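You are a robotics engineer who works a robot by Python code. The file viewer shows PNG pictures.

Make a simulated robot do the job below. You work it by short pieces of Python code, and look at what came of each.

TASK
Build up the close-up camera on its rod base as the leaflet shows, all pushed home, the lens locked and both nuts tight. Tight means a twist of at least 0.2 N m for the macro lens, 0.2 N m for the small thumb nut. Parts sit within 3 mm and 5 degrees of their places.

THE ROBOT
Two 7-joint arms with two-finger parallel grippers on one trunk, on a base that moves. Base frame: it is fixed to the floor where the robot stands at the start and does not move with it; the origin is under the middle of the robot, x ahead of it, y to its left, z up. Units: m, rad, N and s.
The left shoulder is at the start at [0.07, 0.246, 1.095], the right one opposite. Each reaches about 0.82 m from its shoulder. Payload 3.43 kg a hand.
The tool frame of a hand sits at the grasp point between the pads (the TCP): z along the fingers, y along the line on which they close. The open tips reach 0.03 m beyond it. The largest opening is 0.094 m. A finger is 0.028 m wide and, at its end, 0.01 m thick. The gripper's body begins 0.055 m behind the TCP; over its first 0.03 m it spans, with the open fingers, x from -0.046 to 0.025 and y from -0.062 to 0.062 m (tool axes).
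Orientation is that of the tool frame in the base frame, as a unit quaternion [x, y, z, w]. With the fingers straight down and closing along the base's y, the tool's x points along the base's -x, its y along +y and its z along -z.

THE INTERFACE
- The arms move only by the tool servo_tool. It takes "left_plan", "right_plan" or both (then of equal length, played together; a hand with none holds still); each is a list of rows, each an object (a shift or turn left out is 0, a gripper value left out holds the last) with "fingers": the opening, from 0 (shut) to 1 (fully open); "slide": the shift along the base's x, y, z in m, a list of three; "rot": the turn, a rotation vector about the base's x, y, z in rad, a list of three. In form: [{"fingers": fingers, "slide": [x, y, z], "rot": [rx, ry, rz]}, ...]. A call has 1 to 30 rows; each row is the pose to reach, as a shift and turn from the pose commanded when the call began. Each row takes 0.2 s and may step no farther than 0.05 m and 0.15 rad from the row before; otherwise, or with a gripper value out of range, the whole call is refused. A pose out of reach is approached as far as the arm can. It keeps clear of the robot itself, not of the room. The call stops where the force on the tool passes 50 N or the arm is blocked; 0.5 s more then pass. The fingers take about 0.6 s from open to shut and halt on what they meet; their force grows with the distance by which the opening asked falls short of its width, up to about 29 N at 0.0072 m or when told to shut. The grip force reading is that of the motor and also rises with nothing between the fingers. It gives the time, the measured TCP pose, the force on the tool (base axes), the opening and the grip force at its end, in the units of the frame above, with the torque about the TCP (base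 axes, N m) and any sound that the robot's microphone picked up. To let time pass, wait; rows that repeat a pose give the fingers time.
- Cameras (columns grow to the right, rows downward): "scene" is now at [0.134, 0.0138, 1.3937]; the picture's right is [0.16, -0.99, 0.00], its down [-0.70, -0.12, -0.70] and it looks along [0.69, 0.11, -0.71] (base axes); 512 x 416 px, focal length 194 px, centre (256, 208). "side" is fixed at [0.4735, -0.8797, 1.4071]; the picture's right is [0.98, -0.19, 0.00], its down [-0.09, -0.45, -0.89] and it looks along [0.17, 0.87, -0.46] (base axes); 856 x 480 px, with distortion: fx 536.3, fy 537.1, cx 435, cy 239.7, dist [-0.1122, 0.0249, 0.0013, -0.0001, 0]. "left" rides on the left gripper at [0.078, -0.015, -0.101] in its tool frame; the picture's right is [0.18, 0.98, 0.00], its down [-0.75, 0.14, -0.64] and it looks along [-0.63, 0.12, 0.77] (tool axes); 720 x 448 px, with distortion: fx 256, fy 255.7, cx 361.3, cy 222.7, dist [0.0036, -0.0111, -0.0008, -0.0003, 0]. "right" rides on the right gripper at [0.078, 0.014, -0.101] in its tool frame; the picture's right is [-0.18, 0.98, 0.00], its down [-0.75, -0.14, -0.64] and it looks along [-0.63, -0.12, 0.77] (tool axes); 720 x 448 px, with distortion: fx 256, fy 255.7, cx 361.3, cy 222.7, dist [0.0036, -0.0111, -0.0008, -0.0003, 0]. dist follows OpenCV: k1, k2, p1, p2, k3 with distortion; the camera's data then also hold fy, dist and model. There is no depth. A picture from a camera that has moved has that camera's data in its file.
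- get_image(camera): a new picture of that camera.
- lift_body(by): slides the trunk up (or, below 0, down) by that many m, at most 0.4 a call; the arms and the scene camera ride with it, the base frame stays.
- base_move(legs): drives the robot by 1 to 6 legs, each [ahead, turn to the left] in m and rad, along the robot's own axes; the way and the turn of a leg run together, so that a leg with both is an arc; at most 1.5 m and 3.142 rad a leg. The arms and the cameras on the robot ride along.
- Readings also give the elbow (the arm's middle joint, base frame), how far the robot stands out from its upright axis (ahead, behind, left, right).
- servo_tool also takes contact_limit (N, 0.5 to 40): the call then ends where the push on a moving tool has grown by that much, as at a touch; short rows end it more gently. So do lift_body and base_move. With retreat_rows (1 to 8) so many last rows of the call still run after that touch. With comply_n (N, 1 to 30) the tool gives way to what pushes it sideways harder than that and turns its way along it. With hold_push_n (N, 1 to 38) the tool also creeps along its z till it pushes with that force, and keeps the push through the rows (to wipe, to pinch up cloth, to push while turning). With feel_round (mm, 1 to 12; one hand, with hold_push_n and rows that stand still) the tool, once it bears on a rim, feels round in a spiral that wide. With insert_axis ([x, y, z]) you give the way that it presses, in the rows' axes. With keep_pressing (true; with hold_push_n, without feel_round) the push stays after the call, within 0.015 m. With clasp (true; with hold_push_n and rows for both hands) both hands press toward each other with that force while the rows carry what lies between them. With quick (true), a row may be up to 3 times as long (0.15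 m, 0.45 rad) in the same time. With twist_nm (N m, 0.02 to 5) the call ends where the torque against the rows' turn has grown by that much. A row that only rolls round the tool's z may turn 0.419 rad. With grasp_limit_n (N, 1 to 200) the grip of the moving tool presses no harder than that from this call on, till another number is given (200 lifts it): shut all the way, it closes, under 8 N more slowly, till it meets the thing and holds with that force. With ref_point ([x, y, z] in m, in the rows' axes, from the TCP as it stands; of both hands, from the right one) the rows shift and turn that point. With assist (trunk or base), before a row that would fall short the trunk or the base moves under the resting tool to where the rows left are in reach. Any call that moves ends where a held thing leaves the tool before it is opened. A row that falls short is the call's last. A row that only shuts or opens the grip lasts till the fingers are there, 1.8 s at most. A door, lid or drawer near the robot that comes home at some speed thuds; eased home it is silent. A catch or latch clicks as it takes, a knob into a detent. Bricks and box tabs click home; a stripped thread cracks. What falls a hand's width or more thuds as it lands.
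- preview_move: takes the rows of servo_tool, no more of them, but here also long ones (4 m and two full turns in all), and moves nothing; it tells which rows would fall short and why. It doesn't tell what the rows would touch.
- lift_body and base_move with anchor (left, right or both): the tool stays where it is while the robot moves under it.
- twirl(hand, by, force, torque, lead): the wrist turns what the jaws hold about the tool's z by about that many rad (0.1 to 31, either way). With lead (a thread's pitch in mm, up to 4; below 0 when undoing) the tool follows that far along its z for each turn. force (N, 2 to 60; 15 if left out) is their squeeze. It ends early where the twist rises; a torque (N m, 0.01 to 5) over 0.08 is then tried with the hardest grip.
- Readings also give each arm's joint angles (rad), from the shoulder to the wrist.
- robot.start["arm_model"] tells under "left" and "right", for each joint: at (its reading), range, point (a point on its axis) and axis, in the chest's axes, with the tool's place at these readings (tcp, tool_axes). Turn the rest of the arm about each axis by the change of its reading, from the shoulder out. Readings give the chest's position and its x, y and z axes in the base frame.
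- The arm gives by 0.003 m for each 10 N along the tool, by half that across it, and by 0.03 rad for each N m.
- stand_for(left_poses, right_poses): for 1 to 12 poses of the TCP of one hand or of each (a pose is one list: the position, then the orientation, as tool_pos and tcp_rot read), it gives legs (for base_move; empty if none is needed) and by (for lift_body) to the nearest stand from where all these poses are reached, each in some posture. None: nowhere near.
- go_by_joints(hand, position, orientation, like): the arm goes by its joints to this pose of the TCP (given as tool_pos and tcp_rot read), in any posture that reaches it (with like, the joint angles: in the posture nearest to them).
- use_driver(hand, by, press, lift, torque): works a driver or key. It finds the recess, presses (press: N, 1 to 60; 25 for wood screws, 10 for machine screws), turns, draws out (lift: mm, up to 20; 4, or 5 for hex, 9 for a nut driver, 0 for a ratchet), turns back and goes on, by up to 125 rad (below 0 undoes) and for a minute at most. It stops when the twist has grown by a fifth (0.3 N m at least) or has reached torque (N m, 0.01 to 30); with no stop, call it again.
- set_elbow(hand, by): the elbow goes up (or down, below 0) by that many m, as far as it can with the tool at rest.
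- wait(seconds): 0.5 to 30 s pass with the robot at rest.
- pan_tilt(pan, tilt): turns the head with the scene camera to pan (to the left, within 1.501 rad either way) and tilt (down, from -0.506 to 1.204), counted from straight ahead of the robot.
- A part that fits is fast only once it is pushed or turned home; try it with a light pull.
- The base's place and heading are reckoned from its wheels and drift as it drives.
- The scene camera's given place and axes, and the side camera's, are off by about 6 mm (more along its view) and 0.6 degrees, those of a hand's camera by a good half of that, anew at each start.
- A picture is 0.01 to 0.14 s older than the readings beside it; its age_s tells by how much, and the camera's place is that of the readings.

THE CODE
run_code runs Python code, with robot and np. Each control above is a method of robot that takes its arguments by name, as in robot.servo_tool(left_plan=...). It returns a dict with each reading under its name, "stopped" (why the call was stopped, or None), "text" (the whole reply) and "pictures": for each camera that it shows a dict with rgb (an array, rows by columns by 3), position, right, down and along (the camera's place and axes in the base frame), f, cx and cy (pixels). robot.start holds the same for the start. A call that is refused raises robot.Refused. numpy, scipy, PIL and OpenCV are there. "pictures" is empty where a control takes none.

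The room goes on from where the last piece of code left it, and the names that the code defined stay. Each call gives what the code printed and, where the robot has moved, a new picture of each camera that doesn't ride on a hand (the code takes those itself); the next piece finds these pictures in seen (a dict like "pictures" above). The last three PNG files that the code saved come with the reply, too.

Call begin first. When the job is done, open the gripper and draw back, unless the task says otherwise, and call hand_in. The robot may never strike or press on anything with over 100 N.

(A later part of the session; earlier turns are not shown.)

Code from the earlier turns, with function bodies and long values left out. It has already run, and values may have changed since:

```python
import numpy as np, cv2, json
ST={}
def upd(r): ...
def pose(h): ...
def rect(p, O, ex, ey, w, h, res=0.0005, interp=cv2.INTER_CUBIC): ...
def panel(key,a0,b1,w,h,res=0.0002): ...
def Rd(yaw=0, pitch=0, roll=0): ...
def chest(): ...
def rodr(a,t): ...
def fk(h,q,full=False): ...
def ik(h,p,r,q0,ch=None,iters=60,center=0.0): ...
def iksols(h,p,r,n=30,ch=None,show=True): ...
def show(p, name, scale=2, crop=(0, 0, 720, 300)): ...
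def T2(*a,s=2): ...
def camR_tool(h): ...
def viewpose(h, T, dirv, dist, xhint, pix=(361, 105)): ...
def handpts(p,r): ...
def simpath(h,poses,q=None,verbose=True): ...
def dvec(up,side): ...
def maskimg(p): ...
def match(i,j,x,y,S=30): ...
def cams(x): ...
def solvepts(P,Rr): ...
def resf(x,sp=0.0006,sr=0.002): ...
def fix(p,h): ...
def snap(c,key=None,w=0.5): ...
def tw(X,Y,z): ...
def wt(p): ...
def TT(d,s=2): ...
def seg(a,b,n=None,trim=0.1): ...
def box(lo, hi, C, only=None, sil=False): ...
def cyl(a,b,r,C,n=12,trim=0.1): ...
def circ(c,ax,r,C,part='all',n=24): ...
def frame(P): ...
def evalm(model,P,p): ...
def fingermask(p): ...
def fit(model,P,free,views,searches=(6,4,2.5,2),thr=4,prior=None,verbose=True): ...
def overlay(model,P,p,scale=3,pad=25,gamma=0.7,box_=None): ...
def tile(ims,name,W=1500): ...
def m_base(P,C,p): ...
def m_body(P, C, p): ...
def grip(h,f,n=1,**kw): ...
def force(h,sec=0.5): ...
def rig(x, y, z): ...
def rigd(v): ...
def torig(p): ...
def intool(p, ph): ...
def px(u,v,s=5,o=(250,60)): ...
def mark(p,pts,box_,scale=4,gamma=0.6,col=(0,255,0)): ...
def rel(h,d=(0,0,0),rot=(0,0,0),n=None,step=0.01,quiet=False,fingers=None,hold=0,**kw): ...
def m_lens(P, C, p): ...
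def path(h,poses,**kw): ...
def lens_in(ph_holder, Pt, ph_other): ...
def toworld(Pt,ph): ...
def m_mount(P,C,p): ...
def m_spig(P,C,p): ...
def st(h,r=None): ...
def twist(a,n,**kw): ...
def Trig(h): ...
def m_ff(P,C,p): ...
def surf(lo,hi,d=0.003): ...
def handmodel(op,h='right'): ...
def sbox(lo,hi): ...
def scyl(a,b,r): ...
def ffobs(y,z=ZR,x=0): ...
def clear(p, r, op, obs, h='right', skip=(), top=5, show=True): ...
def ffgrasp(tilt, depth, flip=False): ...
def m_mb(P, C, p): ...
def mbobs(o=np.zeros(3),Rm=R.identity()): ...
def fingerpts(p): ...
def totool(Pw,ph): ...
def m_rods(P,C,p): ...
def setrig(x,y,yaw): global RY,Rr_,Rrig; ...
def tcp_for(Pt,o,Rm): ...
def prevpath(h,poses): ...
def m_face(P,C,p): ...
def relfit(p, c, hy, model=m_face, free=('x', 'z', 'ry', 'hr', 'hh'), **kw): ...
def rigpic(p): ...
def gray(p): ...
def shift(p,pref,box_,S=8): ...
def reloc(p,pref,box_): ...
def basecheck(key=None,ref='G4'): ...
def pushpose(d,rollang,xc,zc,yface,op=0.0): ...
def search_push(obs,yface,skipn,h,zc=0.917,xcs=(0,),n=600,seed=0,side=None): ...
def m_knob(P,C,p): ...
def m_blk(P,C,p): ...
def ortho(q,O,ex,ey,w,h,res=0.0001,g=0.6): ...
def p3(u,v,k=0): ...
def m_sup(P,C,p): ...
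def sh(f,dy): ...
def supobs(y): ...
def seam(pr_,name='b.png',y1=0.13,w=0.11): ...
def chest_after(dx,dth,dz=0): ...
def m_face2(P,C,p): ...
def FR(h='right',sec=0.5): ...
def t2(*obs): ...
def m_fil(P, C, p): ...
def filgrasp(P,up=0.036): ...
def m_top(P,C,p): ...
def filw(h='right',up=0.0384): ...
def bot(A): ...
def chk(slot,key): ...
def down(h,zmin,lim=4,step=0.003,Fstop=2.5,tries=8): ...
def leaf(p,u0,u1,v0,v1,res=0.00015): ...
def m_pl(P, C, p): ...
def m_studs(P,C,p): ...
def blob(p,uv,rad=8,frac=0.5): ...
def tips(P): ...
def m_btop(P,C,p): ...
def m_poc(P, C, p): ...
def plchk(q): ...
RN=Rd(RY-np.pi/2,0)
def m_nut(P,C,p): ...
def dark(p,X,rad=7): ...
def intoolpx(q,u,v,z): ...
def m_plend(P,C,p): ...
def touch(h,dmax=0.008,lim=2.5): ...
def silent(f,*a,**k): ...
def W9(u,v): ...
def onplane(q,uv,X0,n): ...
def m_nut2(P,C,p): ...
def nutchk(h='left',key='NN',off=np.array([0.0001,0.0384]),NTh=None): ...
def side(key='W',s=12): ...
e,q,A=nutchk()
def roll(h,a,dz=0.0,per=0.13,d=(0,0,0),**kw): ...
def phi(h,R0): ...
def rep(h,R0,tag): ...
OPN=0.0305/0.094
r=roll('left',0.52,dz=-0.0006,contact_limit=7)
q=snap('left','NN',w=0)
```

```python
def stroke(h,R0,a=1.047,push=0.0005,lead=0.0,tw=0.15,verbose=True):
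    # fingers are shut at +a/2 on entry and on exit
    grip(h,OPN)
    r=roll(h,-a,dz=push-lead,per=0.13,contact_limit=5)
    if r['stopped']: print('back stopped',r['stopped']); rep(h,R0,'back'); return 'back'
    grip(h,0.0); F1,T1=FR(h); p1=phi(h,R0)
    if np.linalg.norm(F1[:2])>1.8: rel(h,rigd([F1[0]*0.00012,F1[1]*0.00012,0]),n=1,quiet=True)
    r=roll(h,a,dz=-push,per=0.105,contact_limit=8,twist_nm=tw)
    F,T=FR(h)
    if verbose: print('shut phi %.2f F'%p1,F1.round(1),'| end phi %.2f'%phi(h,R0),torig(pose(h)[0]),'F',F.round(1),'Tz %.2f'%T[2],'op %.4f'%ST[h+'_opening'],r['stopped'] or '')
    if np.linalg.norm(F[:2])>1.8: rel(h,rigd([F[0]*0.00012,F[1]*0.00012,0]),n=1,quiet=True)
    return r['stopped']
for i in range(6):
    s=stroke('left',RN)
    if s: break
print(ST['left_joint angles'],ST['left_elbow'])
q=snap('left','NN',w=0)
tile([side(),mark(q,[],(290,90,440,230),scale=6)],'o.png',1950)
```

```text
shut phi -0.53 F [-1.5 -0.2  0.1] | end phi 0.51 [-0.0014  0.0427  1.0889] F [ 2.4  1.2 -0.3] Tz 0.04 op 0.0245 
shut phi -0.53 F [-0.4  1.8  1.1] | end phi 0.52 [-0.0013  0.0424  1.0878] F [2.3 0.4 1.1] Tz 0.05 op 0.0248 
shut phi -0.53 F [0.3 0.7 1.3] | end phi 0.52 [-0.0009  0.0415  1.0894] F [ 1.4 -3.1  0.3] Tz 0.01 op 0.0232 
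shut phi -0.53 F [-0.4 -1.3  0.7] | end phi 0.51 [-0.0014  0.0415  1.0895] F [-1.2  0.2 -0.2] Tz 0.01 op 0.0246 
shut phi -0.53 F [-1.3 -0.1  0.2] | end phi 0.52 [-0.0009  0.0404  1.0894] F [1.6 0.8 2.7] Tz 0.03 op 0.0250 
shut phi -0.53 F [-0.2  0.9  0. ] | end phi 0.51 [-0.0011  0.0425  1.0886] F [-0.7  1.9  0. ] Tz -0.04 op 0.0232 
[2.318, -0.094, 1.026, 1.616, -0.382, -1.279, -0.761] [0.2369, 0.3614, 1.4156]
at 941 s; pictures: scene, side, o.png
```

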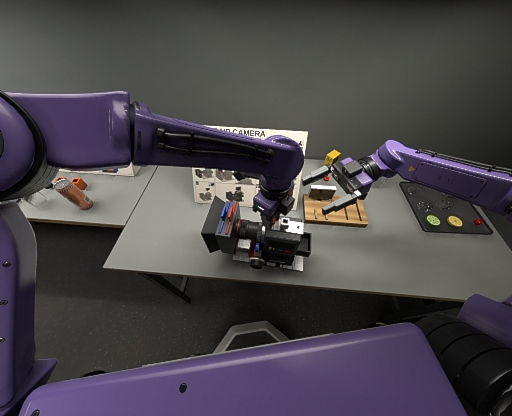

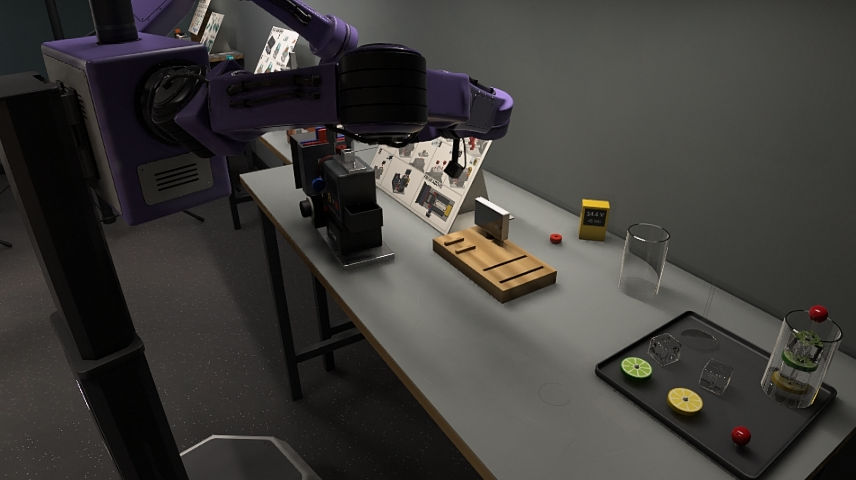

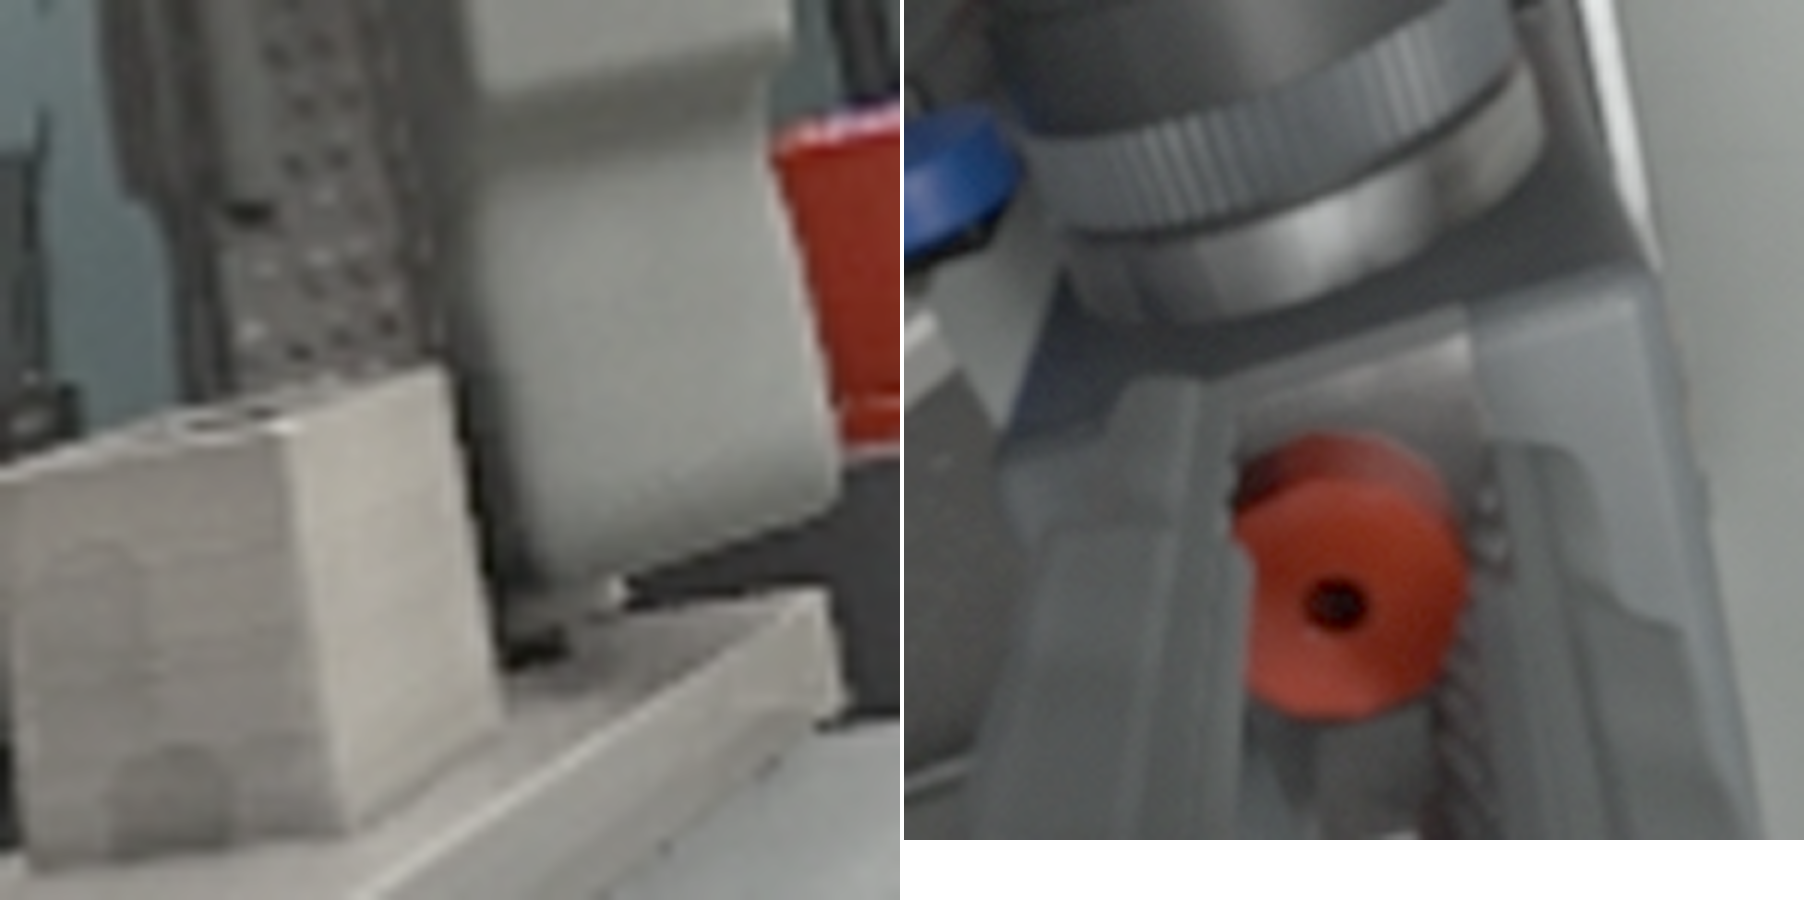

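```python
st('left'); st('right')
grip('left',OPN)
r=roll('left',-0.52,contact_limit=5); print(r['stopped']); rep('left',RN,'mid')
def side2(key,s=14):
    q=snap('right',key,w=0); return np.ascontiguousarray(mark(q,[],(335,60,385,110),scale=s,gamma=0.7)[::-1,::-1])
a=side2('Wn1')
r=roll('left',-0.52,contact_limit=5); print(r['stopped']); rep('left',RN,'back')
b=side2('Wn2')
tile([a,b],'o.png',1900)
```

```text
left rig [-0.0011  0.0425  1.0886] z [ 0.004 -0.    -1.   ] x [0.491 0.871 0.002] F [-0.7  0.5  0.4] T [ 0.02 -0.02 -0.02] op 0.0232
 right rig [ 0.0707 -0.0819  1.1293] z [-0.478  0.831 -0.285] x [ 0.127 -0.256 -0.958] F [-0.3 -0.1 -0.2] T [ 0.02 -0.02 -0.02] op 0.0941
None
mid    phi -0.01 [-0.0017  0.0415  1.0887] F [-1.2 -0.1  0. ] Tz -0.03 op 0.0302 
None
back   phi -0.52 [-0.0006  0.0413  1.0893] F [ 0.4  0.5 -0.5] Tz -0.02 op 0.0302
at 945 s; pictures: scene, side, o.png
```

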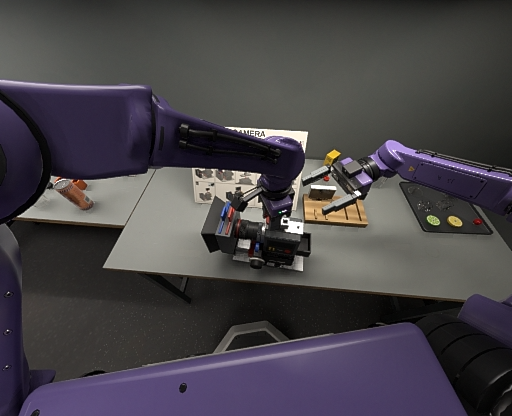

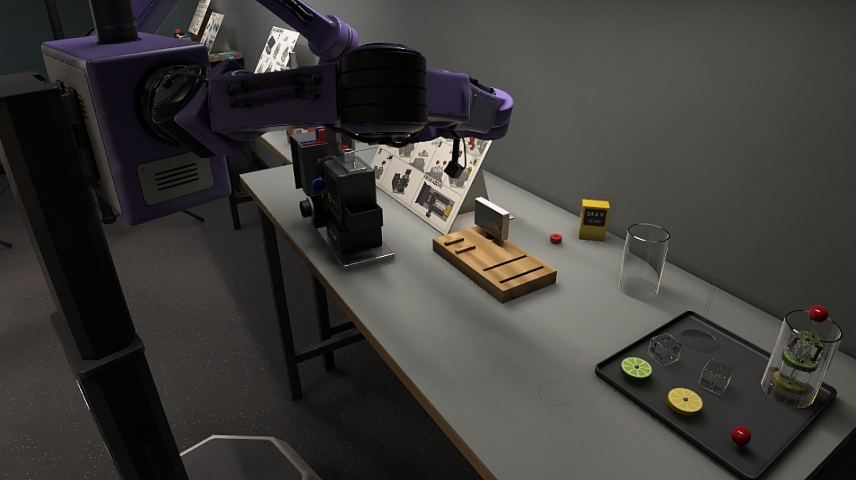

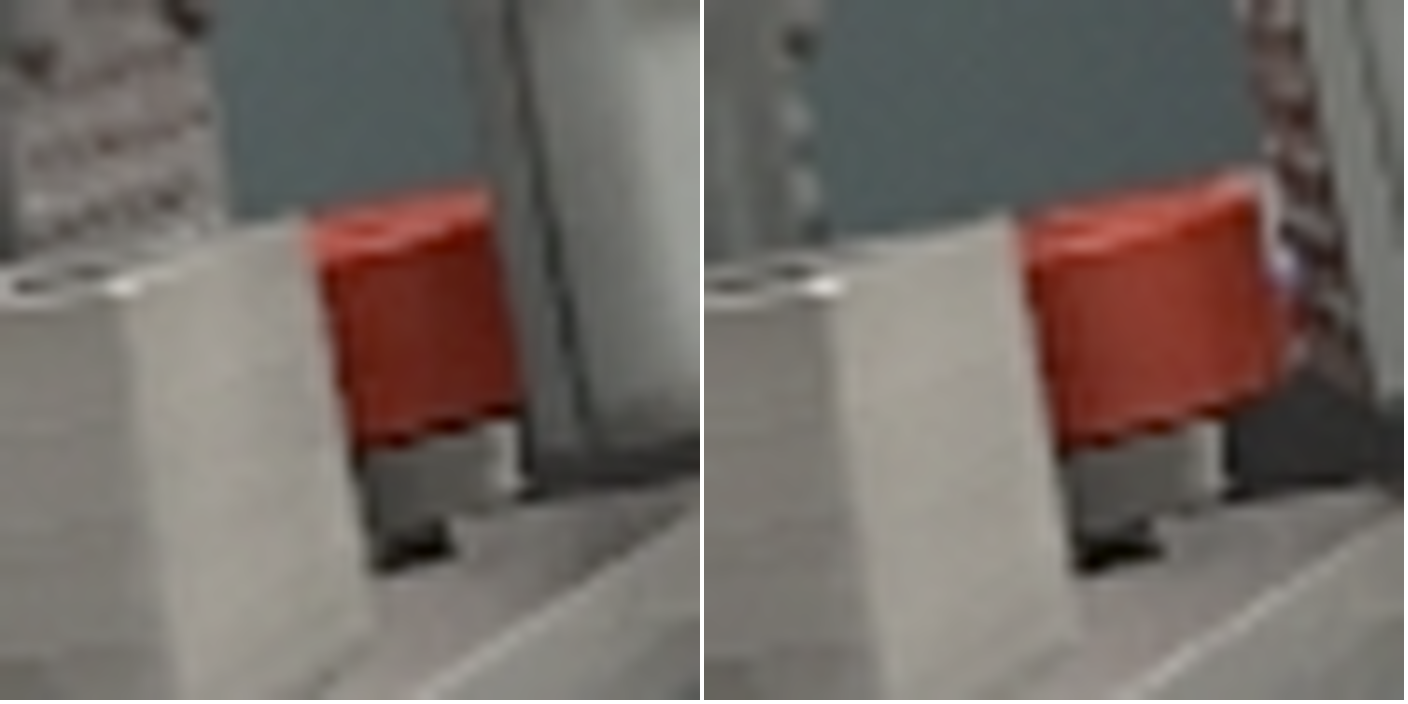

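```python
rel('left',[0,0,-0.001],n=1,quiet=True)
grip('left',0.0); r=roll('left',1.047,dz=-0.0003,per=0.105,contact_limit=8,twist_nm=0.12); print(r['stopped']); rep('left',RN,'turn')
if not r['stopped']:
    for i in range(10):
        s=stroke('left',RN,push=0.0003,lead=0.0001,tw=0.12)
        if s: break
q=snap('left','NN',w=0)
tile([side(),mark(q,[],(290,90,440,230),scale=6)],'o.png',1950)
```

```text
None
turn   phi 0.52 [0.0008 0.0411 1.0867] F [2.7 0.9 0.7] Tz 0.03 op 0.0247 
shut phi -0.53 F [-1.1  0.6 -0.5] | end phi 0.52 [-0.0007  0.0415  1.0878] F [1.5 1.2 0.7] Tz 0.03 op 0.0249 
shut phi -0.52 F [ 0.9 -0.2  0.8] | end phi 0.53 [-0.0023  0.0414  1.0872] F [-0.3 -1.1  0.5] Tz -0.01 op 0.0231 
shut phi -0.52 F [1.2 0.2 0.6] | end phi 0.52 [-0.0015  0.0414  1.0868] F [-0.2 -0.3 -0.4] Tz -0.02 op 0.0245 
shut phi -0.53 F [-0.2 -1.9  0.5] | end phi 0.52 [0.0006 0.0414 1.0883] F [-0.7 -0.  -0.6] Tz -0.05 op 0.0248 
shut phi -0.52 F [ 0.2 -0.6  0.1] | end phi 0.52 [-0.0008  0.0416  1.0881] F [2.4 0.8 2.1] Tz 0.03 op 0.0235 
shut phi -0.52 F [ 0.3 -1.   0.5] | end phi 0.52 [0.0004 0.0423 1.0876] F [-0.7  0.5  0.3] Tz 0.00 op 0.0232 
shut phi -0.53 F [-0.5 -2.   1.2] | end phi 0.52 [-0.0001  0.0419  1.0876] F [-0.2 -1.8  0.1] Tz -0.03 op 0.0247 
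shut phi -0.53 F [-0.8  0.3  1.3] | end phi 0.53 [0.0002 0.042  1.0874] F [ 0.3  0.  -0.2] Tz -0.03 op 0.0248 
shut phi -0.52 F [0.1 0.7 1.3] | end phi 0.52 [-0.0011  0.0415  1.0875] F [-0.9  0.1  0.3] Tz -0.01 op 0.0234 
shut phi -0.52 F [-0.6  0.6  0.4] | end phi 0.52 [-0.0016  0.0413  1.0876] F [ 0.2 -0.1  0.5] Tz -0.02 op 0.0245
at 1023 s; pictures: scene, side, o.png
```

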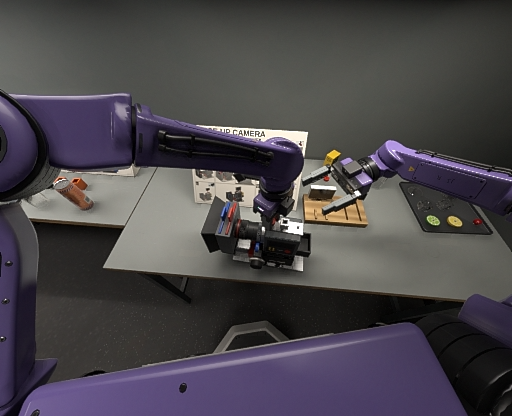

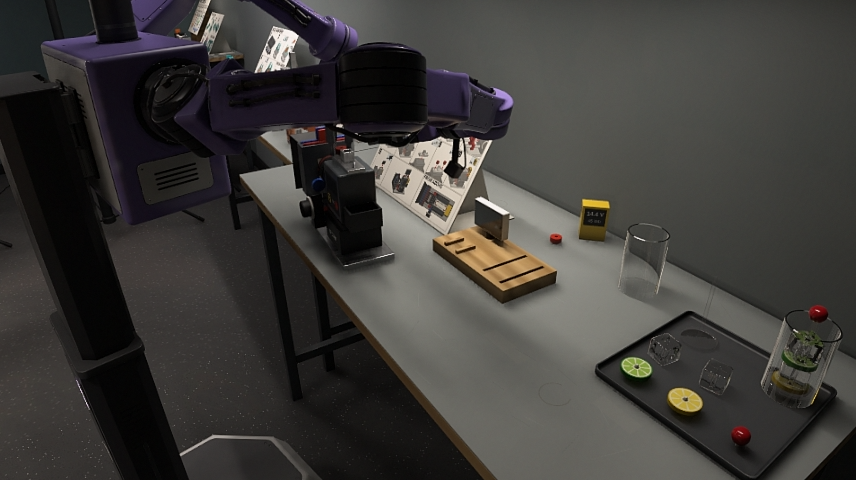

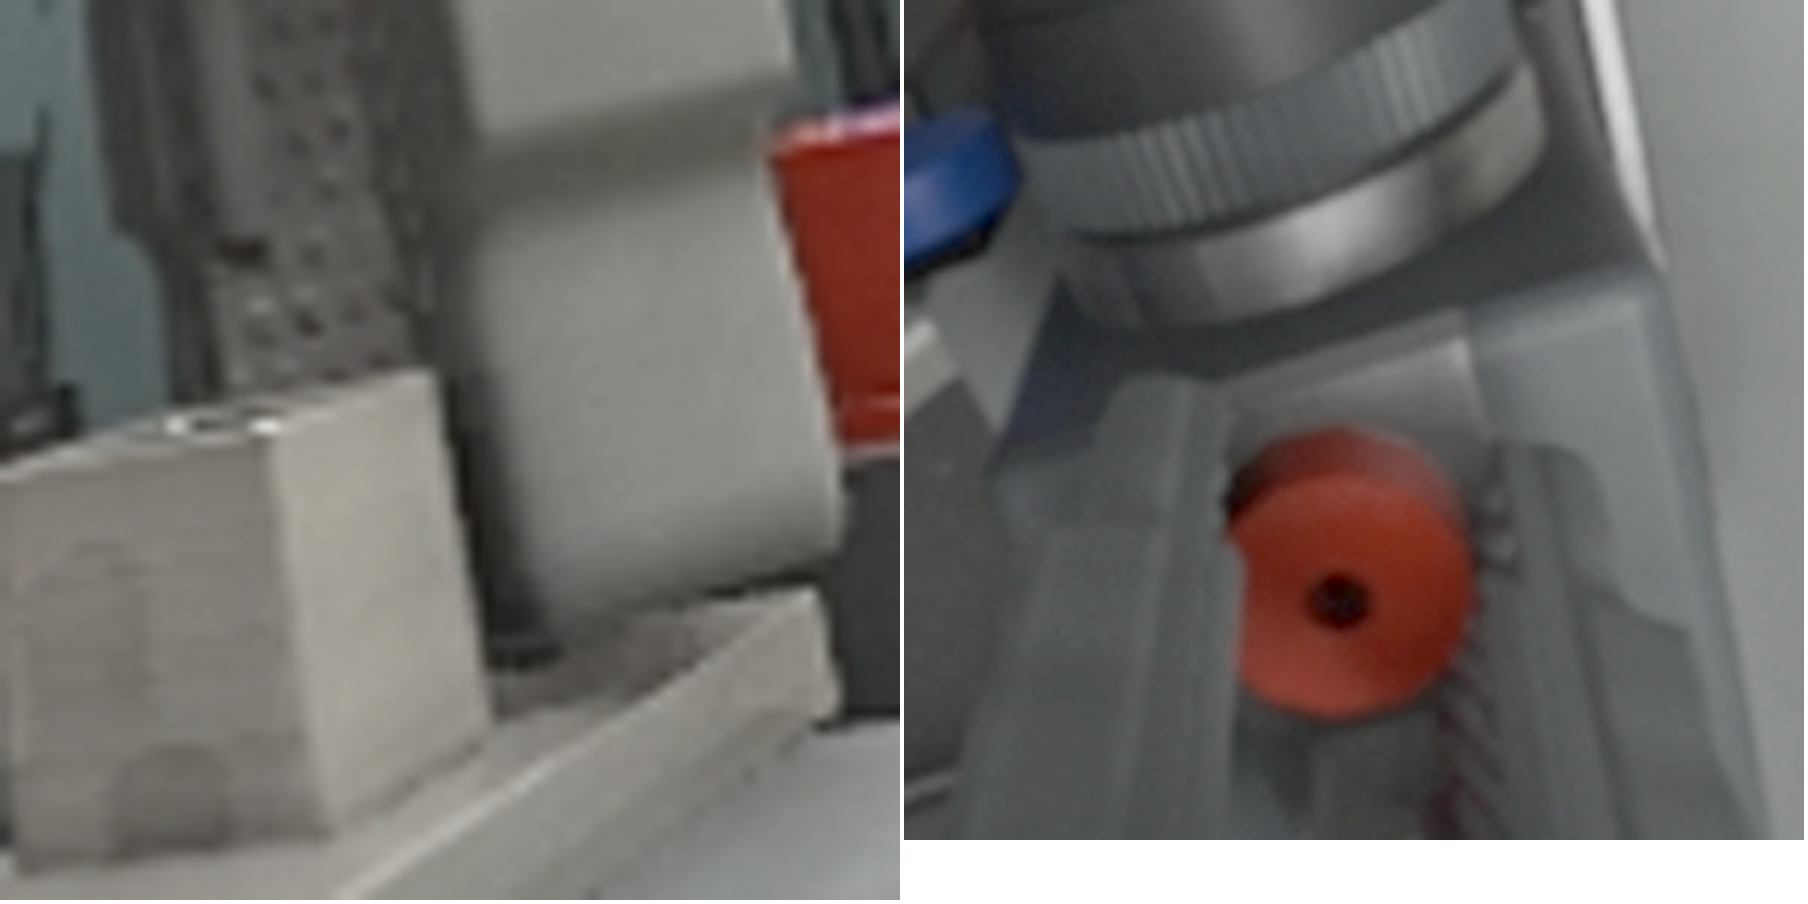

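```python
for i in range(10):
    s=stroke('left',RN,push=0.0003,lead=0.00005,tw=0.12)
    if s: break
rep('left',RN,'end')
q=snap('left','NN',w=0)
tile([side(),mark(q,[],(290,90,440,230),scale=6)],'o.png',1950)
```

```text
shut phi -0.52 F [-0.3 -0.3  0.6] | end phi 0.52 [-0.      0.0417  1.0867] F [-0.5 -1.8 -0.2] Tz -0.03 op 0.0247 
shut phi -0.52 F [-0.5  0.9  0.1] | end phi 0.53 [0.0001 0.0419 1.0862] F [-0.9  0.7 -0.4] Tz -0.01 op 0.0234 
shut phi -0.52 F [-0.9  1.2  0.5] | end phi 0.52 [-0.0005  0.0405  1.0873] F [-0.5  0.5  0.8] Tz 0.02 op 0.0247 
shut phi -0.52 F [ 0.5  0.1 -0.1] | end phi 0.52 [-0.0004  0.0405  1.0874] F [-0.1 -0.1  0. ] Tz -0.01 op 0.0247 
shut phi -0.53 F [0.2 1.6 1. ] | end phi 0.53 [-0.0009  0.0419  1.0858] F [-1.7  2.  -0.4] Tz 0.00 op 0.0233 
shut phi -0.53 F [-1.3  0.9 -0.3] | end phi 0.52 [-0.0012  0.0408  1.0863] F [-0.7 -0.  -0.5] Tz 0.01 op 0.0235 
shut phi -0.52 F [-1.3  1.1  1. ] | end phi 0.42 [-0.0005  0.0412  1.0849] F [-0.9  0.5  0.2] Tz -0.03 op 0.0231 stopped in row 10 (left hand): the torque grew by the amount asked; the commanded pose is now the measured one
end    phi 0.42 [-0.0005  0.0412  1.0849] F [-1.7  1.1  0.1] Tz -0.05 op 0.0231
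at 1078 s; pictures: scene, side, o.png
```

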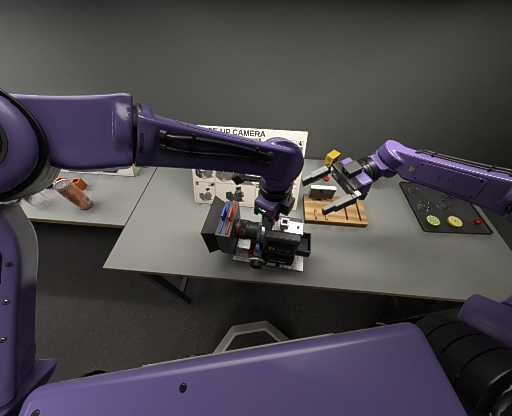

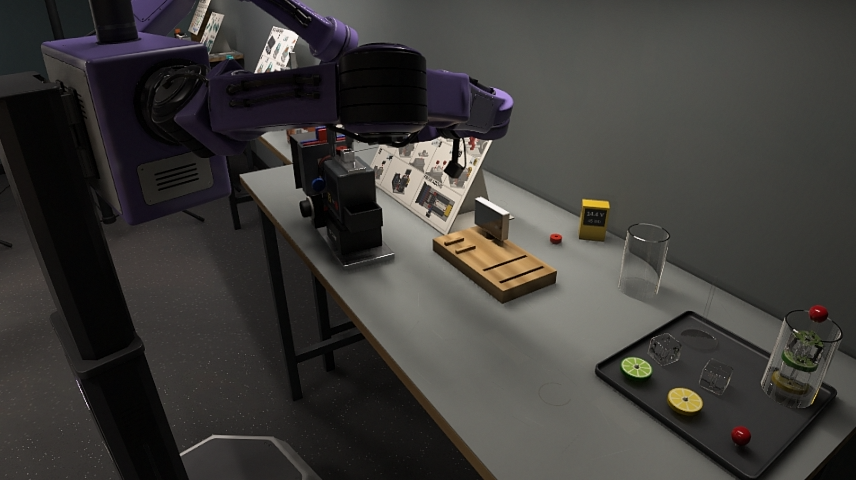

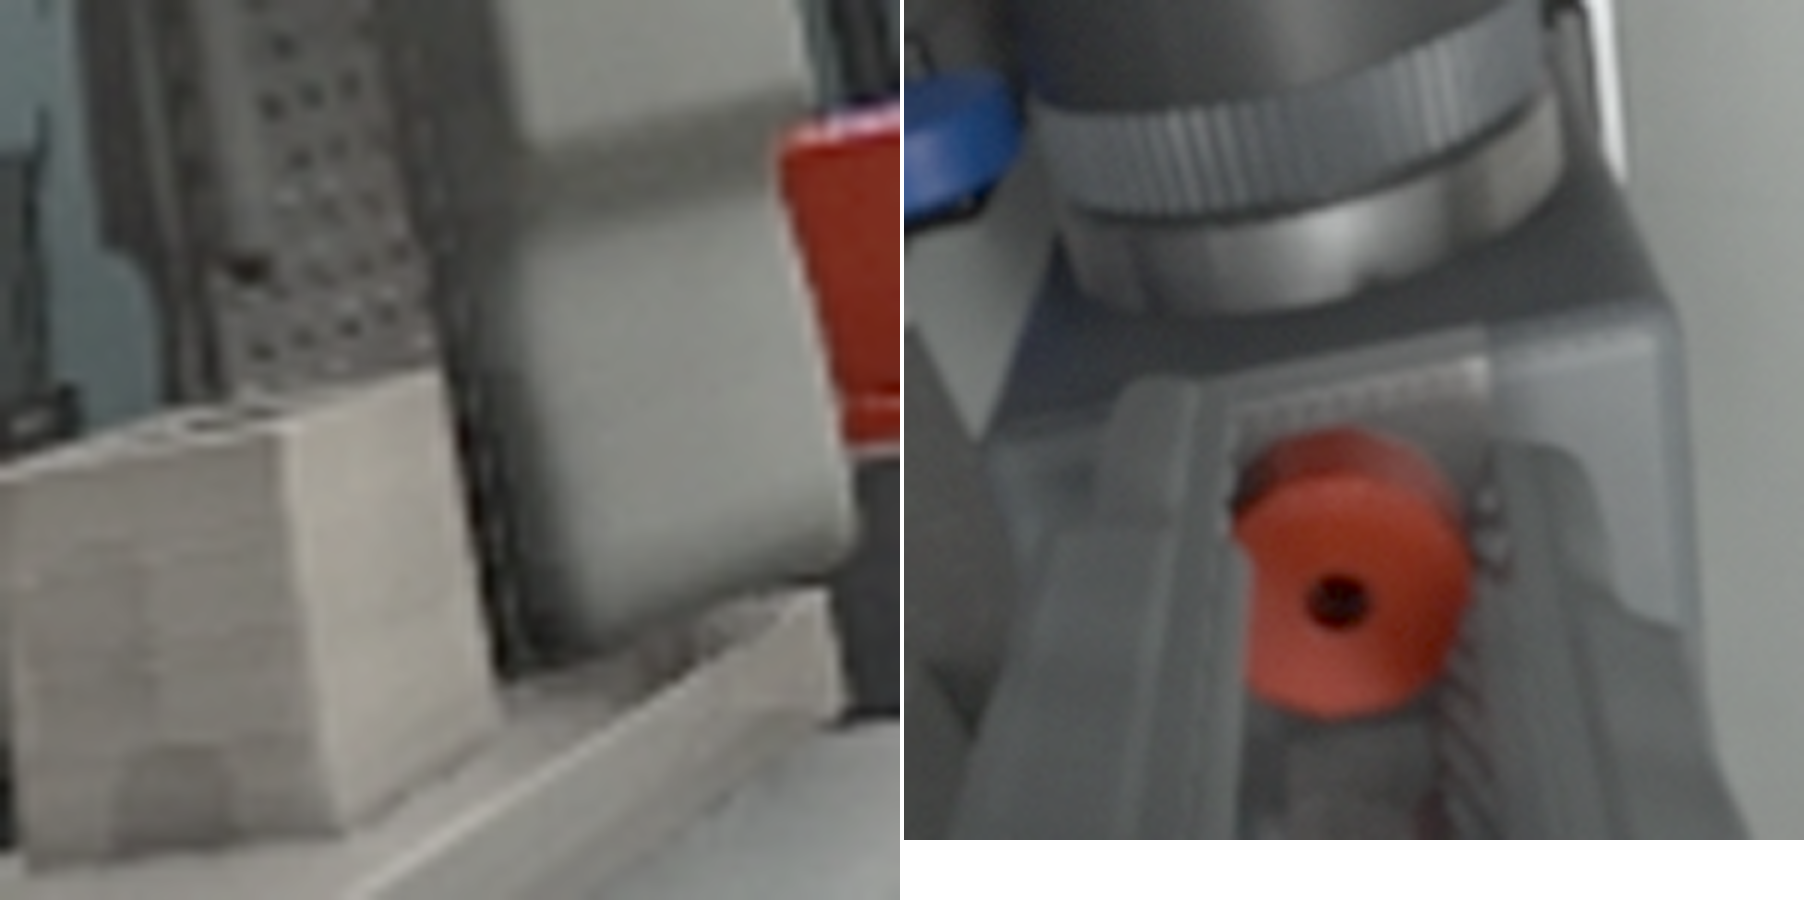

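```python
def Tz(h,n=4):
    v=[FR(h,0.5) for _ in range(n)]; return np.mean([x[0] for x in v],0),np.mean([x[1] for x in v],0)
grip('left',OPN); r=roll('left',-0.5236,dz=0.001,contact_limit=5); print(r['stopped'])
F0,T0=Tz('left'); print('free',F0.round(2),T0.round(3))
grip('left',0.0); rep('left',RN,'shut')
def tighten(h,R0,T0,goal=0.33,da=0.03,nmax=16):
    for i in range(nmax):
        r=roll(h,da,per=0.015)
        F,T=Tz(h,2); t=T[2]-T0[2]
        print('phi %.3f'%phi(h,R0),'Tz %.3f'%t,'F',F.round(1),'op %.4f'%ST[h+'_opening'],r['stopped'] or '',[l for l in r['text'].split('\n') if 'sound' in l.lower() or 'crack' in l.lower() or 'click' in l.lower()])
        if t>goal or r['stopped'] or np.linalg.norm(F[:2])>7 or phi(h,R0)>0.55: break
    return t
t=tighten('left',RN,T0,goal=0.30,nmax=10)
```

```text
None
free [ 0.16  0.01 -0.1 ] [-0.012 -0.004  0.02 ]
shut   phi -0.11 [-0.0009  0.0406  1.0873] F [1.6 0.4 1. ] Tz -0.03 op 0.0245 
phi -0.085 Tz 0.025 F [0.4 0.3 0.5] op 0.0245  []
phi -0.055 Tz 0.040 F [-0.4  1.3  2.6] op 0.0245  []
phi -0.023 Tz 0.010 F [-0.3  0.8  2.4] op 0.0245  []
phi 0.007 Tz 0.055 F [-0.4  0.6  2.2] op 0.0245  []
phi 0.034 Tz 0.065 F [-0.9  0.3  2.3] op 0.0245  []
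phi 0.060 Tz 0.045 F [-0.7  0.9  3.2] op 0.0245  []
phi 0.094 Tz 0.035 F [0.  0.5 3. ] op 0.0245  []
phi 0.121 Tz 0.035 F [-1.3  0.6  0.8] op 0.0245  []
phi 0.158 Tz 0.040 F [-0.2  1.6 -0.6] op 0.0245  []
phi 0.183 Tz 0.045 F [-0.5  0.9  3. ] op 0.0245  []
at 1101 s; pictures: scene, side
```

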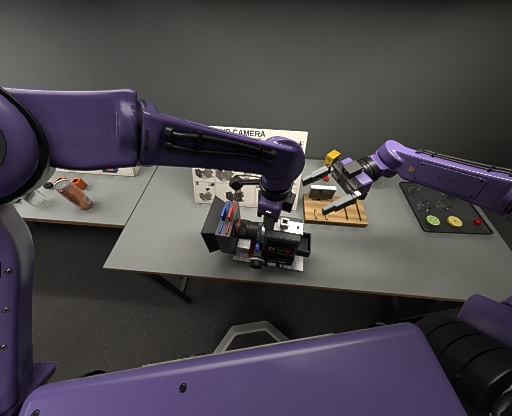

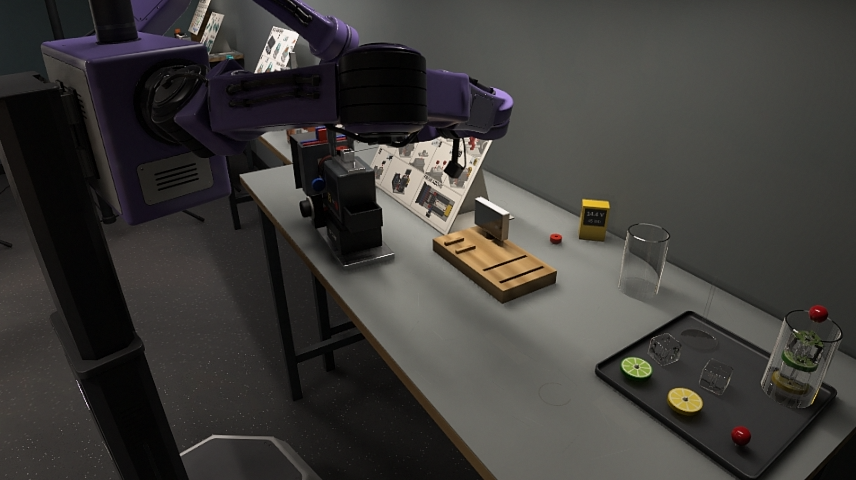

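```python
r=roll('left',0.52-phi('left',RN),per=0.04,twist_nm=0.15,contact_limit=8); print(r['text'][:1500])
F,T=Tz('left',2); print(phi('left',RN),F.round(1),(T-T0).round(3),ST['left_opening'])
q=snap('left','NN',w=0)
tile([side(),mark(q,[],(290,90,440,230),scale=6)],'o.png',1950)
```

```text
time_s: 1103.9
left_tool_pos: [0.4855, 0.1806, 1.0871]
left_tcp_rot: [0.786, 0.619, 0.001, -0.001]
left_wrist_force: [-0.8, 0.6, 3.1]
left_ft_torque: [-0.01, 0.03, 0.18]
left_opening: 0.0245
left_grasp_force: 29.0
left_joint angles: [2.299, -0.089, 1.037, 1.614, -0.405, -1.288, -0.744]
left_elbow: [0.2398, 0.3661, 1.4114]
right_tool_pos: [0.5883, 0.083, 1.1303]
right_tcp_rot: [0.74, -0.309, -0.556, -0.221]
right_wrist_force: [0.5, -0.3, 0.1]
right_ft_torque: [0.0, -0.03, 0.0]
right_opening: 0.0941
right_grasp_force: 0.1
right_joint angles: [2.258, 1.26, 0.635, 1.805, 0.36, -1.525, -1.351]
right_elbow: [0.5251, -0.298, 1.2838]
left joints allow a turn about the tool's z of: [3.316, -1.222]
trunk travel left (down, up): [-0.813, 0.027]
robot x, y, heading: [0.1038, 0.0389, 0.587]
stands out: [0.523, 0.272, 0.309, 0.588]
chest position: [0.1005, 0.0403, 1.2342]
chest axes: [[0.834, 0.5518, 0.0002], [-0.5518, 0.834, 0.0], [-0.0001, -0.0001, 1.0]]
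head pan, tilt: [-0.15, 0.948]
0.5205682946485292 [-0.5 -0.1  2.8] [0.015 0.035 0.09 ] 0.0245
at 1105 s; pictures: scene, side, o.png
```

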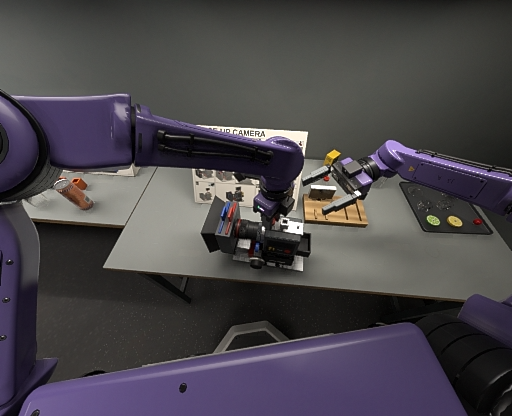

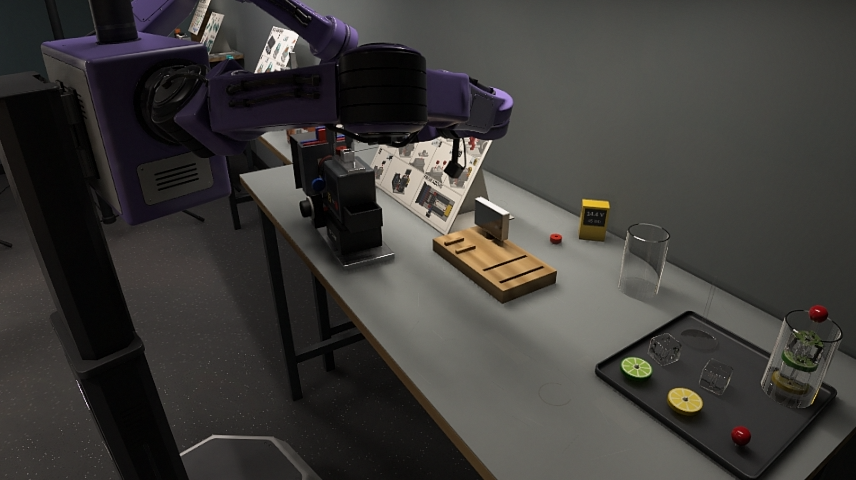

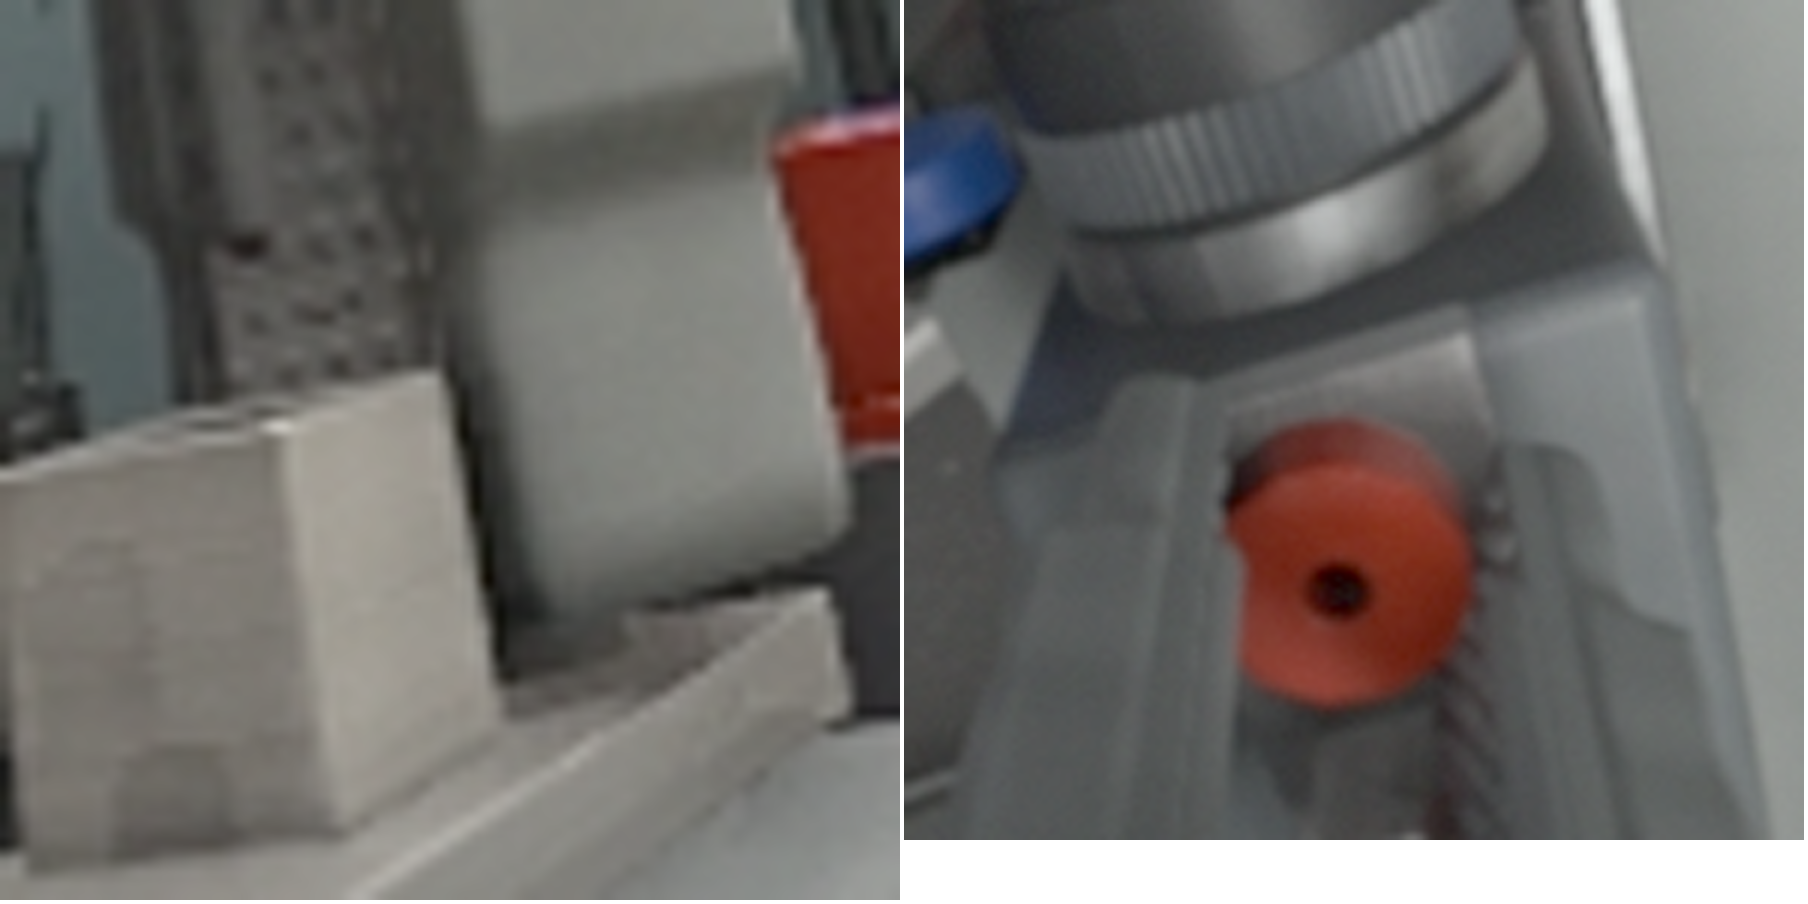

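```python
def tstroke(h,R0,T0,goal,back=1.047,da=0.1,dz=0.0):
    grip(h,OPN); r=roll(h,-back,dz=dz,contact_limit=5)
    if r['stopped']: print(r['stopped']); return None
    grip(h,0.0); rep(h,R0,'shut')
    while phi(h,R0)<0.48:
        r=roll(h,da,per=0.034); ti=r[h+'_ft_torque'][2]-T0[2]
        F,T=Tz(h,2); t=T[2]-T0[2]
        print('phi %.3f'%phi(h,R0),'Tz end %.2f rest %.3f'%(ti,t),'F',F.round(1),'op %.4f'%ST[h+'_opening'],r['stopped'] or '',[l for l in r['text'].split('\n') if any(w in l.lower() for w in('sound','crack','click','heard'))] or '')
        if max(t,ti-0.06)>goal or r['stopped'] or np.linalg.norm(F[:2])>7: break
    return t
t=tstroke('left',RN,T0,0.28,dz=-0.0005)
```

```text
shut   phi -0.53 [-0.001   0.0414  1.0867] F [0.1 0.6 0.4] Tz 0.01 op 0.0234 
phi -0.424 Tz end 0.18 rest 0.050 F [2.3 0.7 1.4] op 0.0234  
phi -0.323 Tz end 0.18 rest 0.065 F [0.1 0.8 0.4] op 0.0234  
phi -0.222 Tz end 0.18 rest 0.080 F [1.6 0.9 0.4] op 0.0234  
phi -0.128 Tz end 0.16 rest 0.070 F [2.2 1.5 0.9] op 0.0234  
phi -0.026 Tz end 0.08 rest 0.020 F [-1.8  0.4 -3.2] op 0.0234  
phi 0.075 Tz end 0.22 rest 0.060 F [-1.7  0.4 -4. ] op 0.0234  
phi 0.176 Tz end 0.19 rest 0.070 F [-1.8  0.7 -4.1] op 0.0234  
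phi 0.272 Tz end 0.26 rest 0.090 F [-1.8  0.1 -3. ] op 0.0234  
phi 0.376 Tz end 0.24 rest 0.085 F [-2.7  2.6 -1.2] op 0.0234  
phi 0.473 Tz end 0.23 rest 0.090 F [-1.7  0.4 -4.2] op 0.0234  
phi 0.573 Tz end 0.28 rest 0.085 F [-1.   0.3 -0.4] op 0.0234
at 1132 s; pictures: scene, side
```

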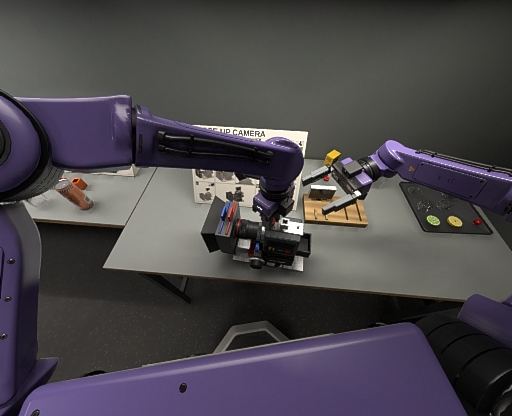

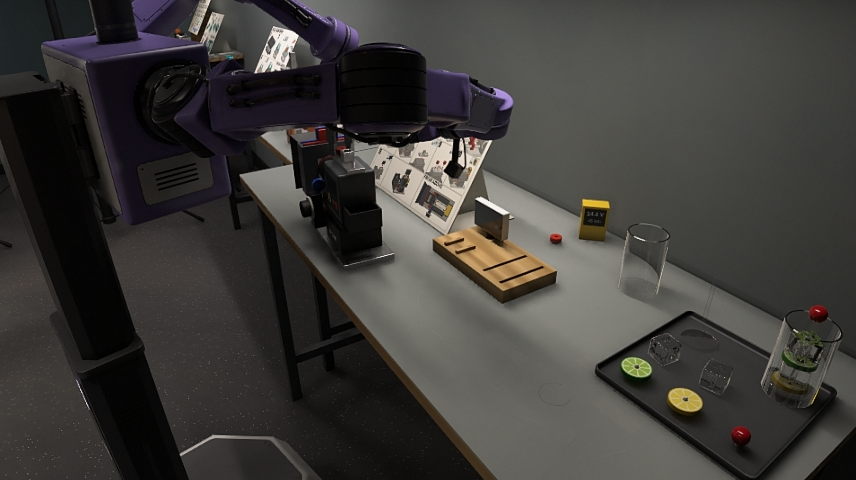

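```python
grip('left',OPN); r=roll('left',-phi('left',RN)-0.52,contact_limit=5); print(r['stopped'])
grip('left',0.0); rep('left',RN,'shut')
ims=[]
def nutpic(h='left'):
    q=snap(h,w=0); c=q['tp']+q['tq'].apply([0.001,0.001,0.0185]); return rect(q,c+q['tq'].apply([0.017,-0.017,0]),q['tq'].apply([0,1,0]),q['tq'].apply([-1,0,0]),0.034,0.034,0.00008)
ims.append(nutpic())
for k in range(4):
    r=roll('left',0.26,per=0.03,twist_nm=0.35); ti=r['left_ft_torque'][2]-T0[2]
    ims.append(nutpic())
    F,T=Tz('left',2); print('phi %.3f'%phi('left',RN),'Tz end %.2f rest %.3f'%(ti,T[2]-T0[2]),'F',F.round(1),'op %.4f'%ST['left_opening'],r['stopped'] or '')
    if r['stopped']: break
tile([(255*(i/255.)**0.6).astype(np.uint8) for i in ims],'o.png',1800)
```

```text
None
shut   phi -0.53 [-0.0001  0.0401  1.0861] F [1.9 1.4 0.8] Tz 0.00 op 0.0250 
phi -0.262 Tz end 0.04 rest -0.055 F [-1.4 -0.2  0. ] op 0.0234 
phi -0.006 Tz end 0.25 rest 0.055 F [-0.3  0.1  0.6] op 0.0234 
phi 0.258 Tz end 0.34 rest 0.140 F [-1.  -0.  -0.2] op 0.0234 
phi 0.513 Tz end 0.40 rest 0.125 F [-1.1  0.2 -0.2] op 0.0234
at 1152 s; pictures: scene, side, o.png
```

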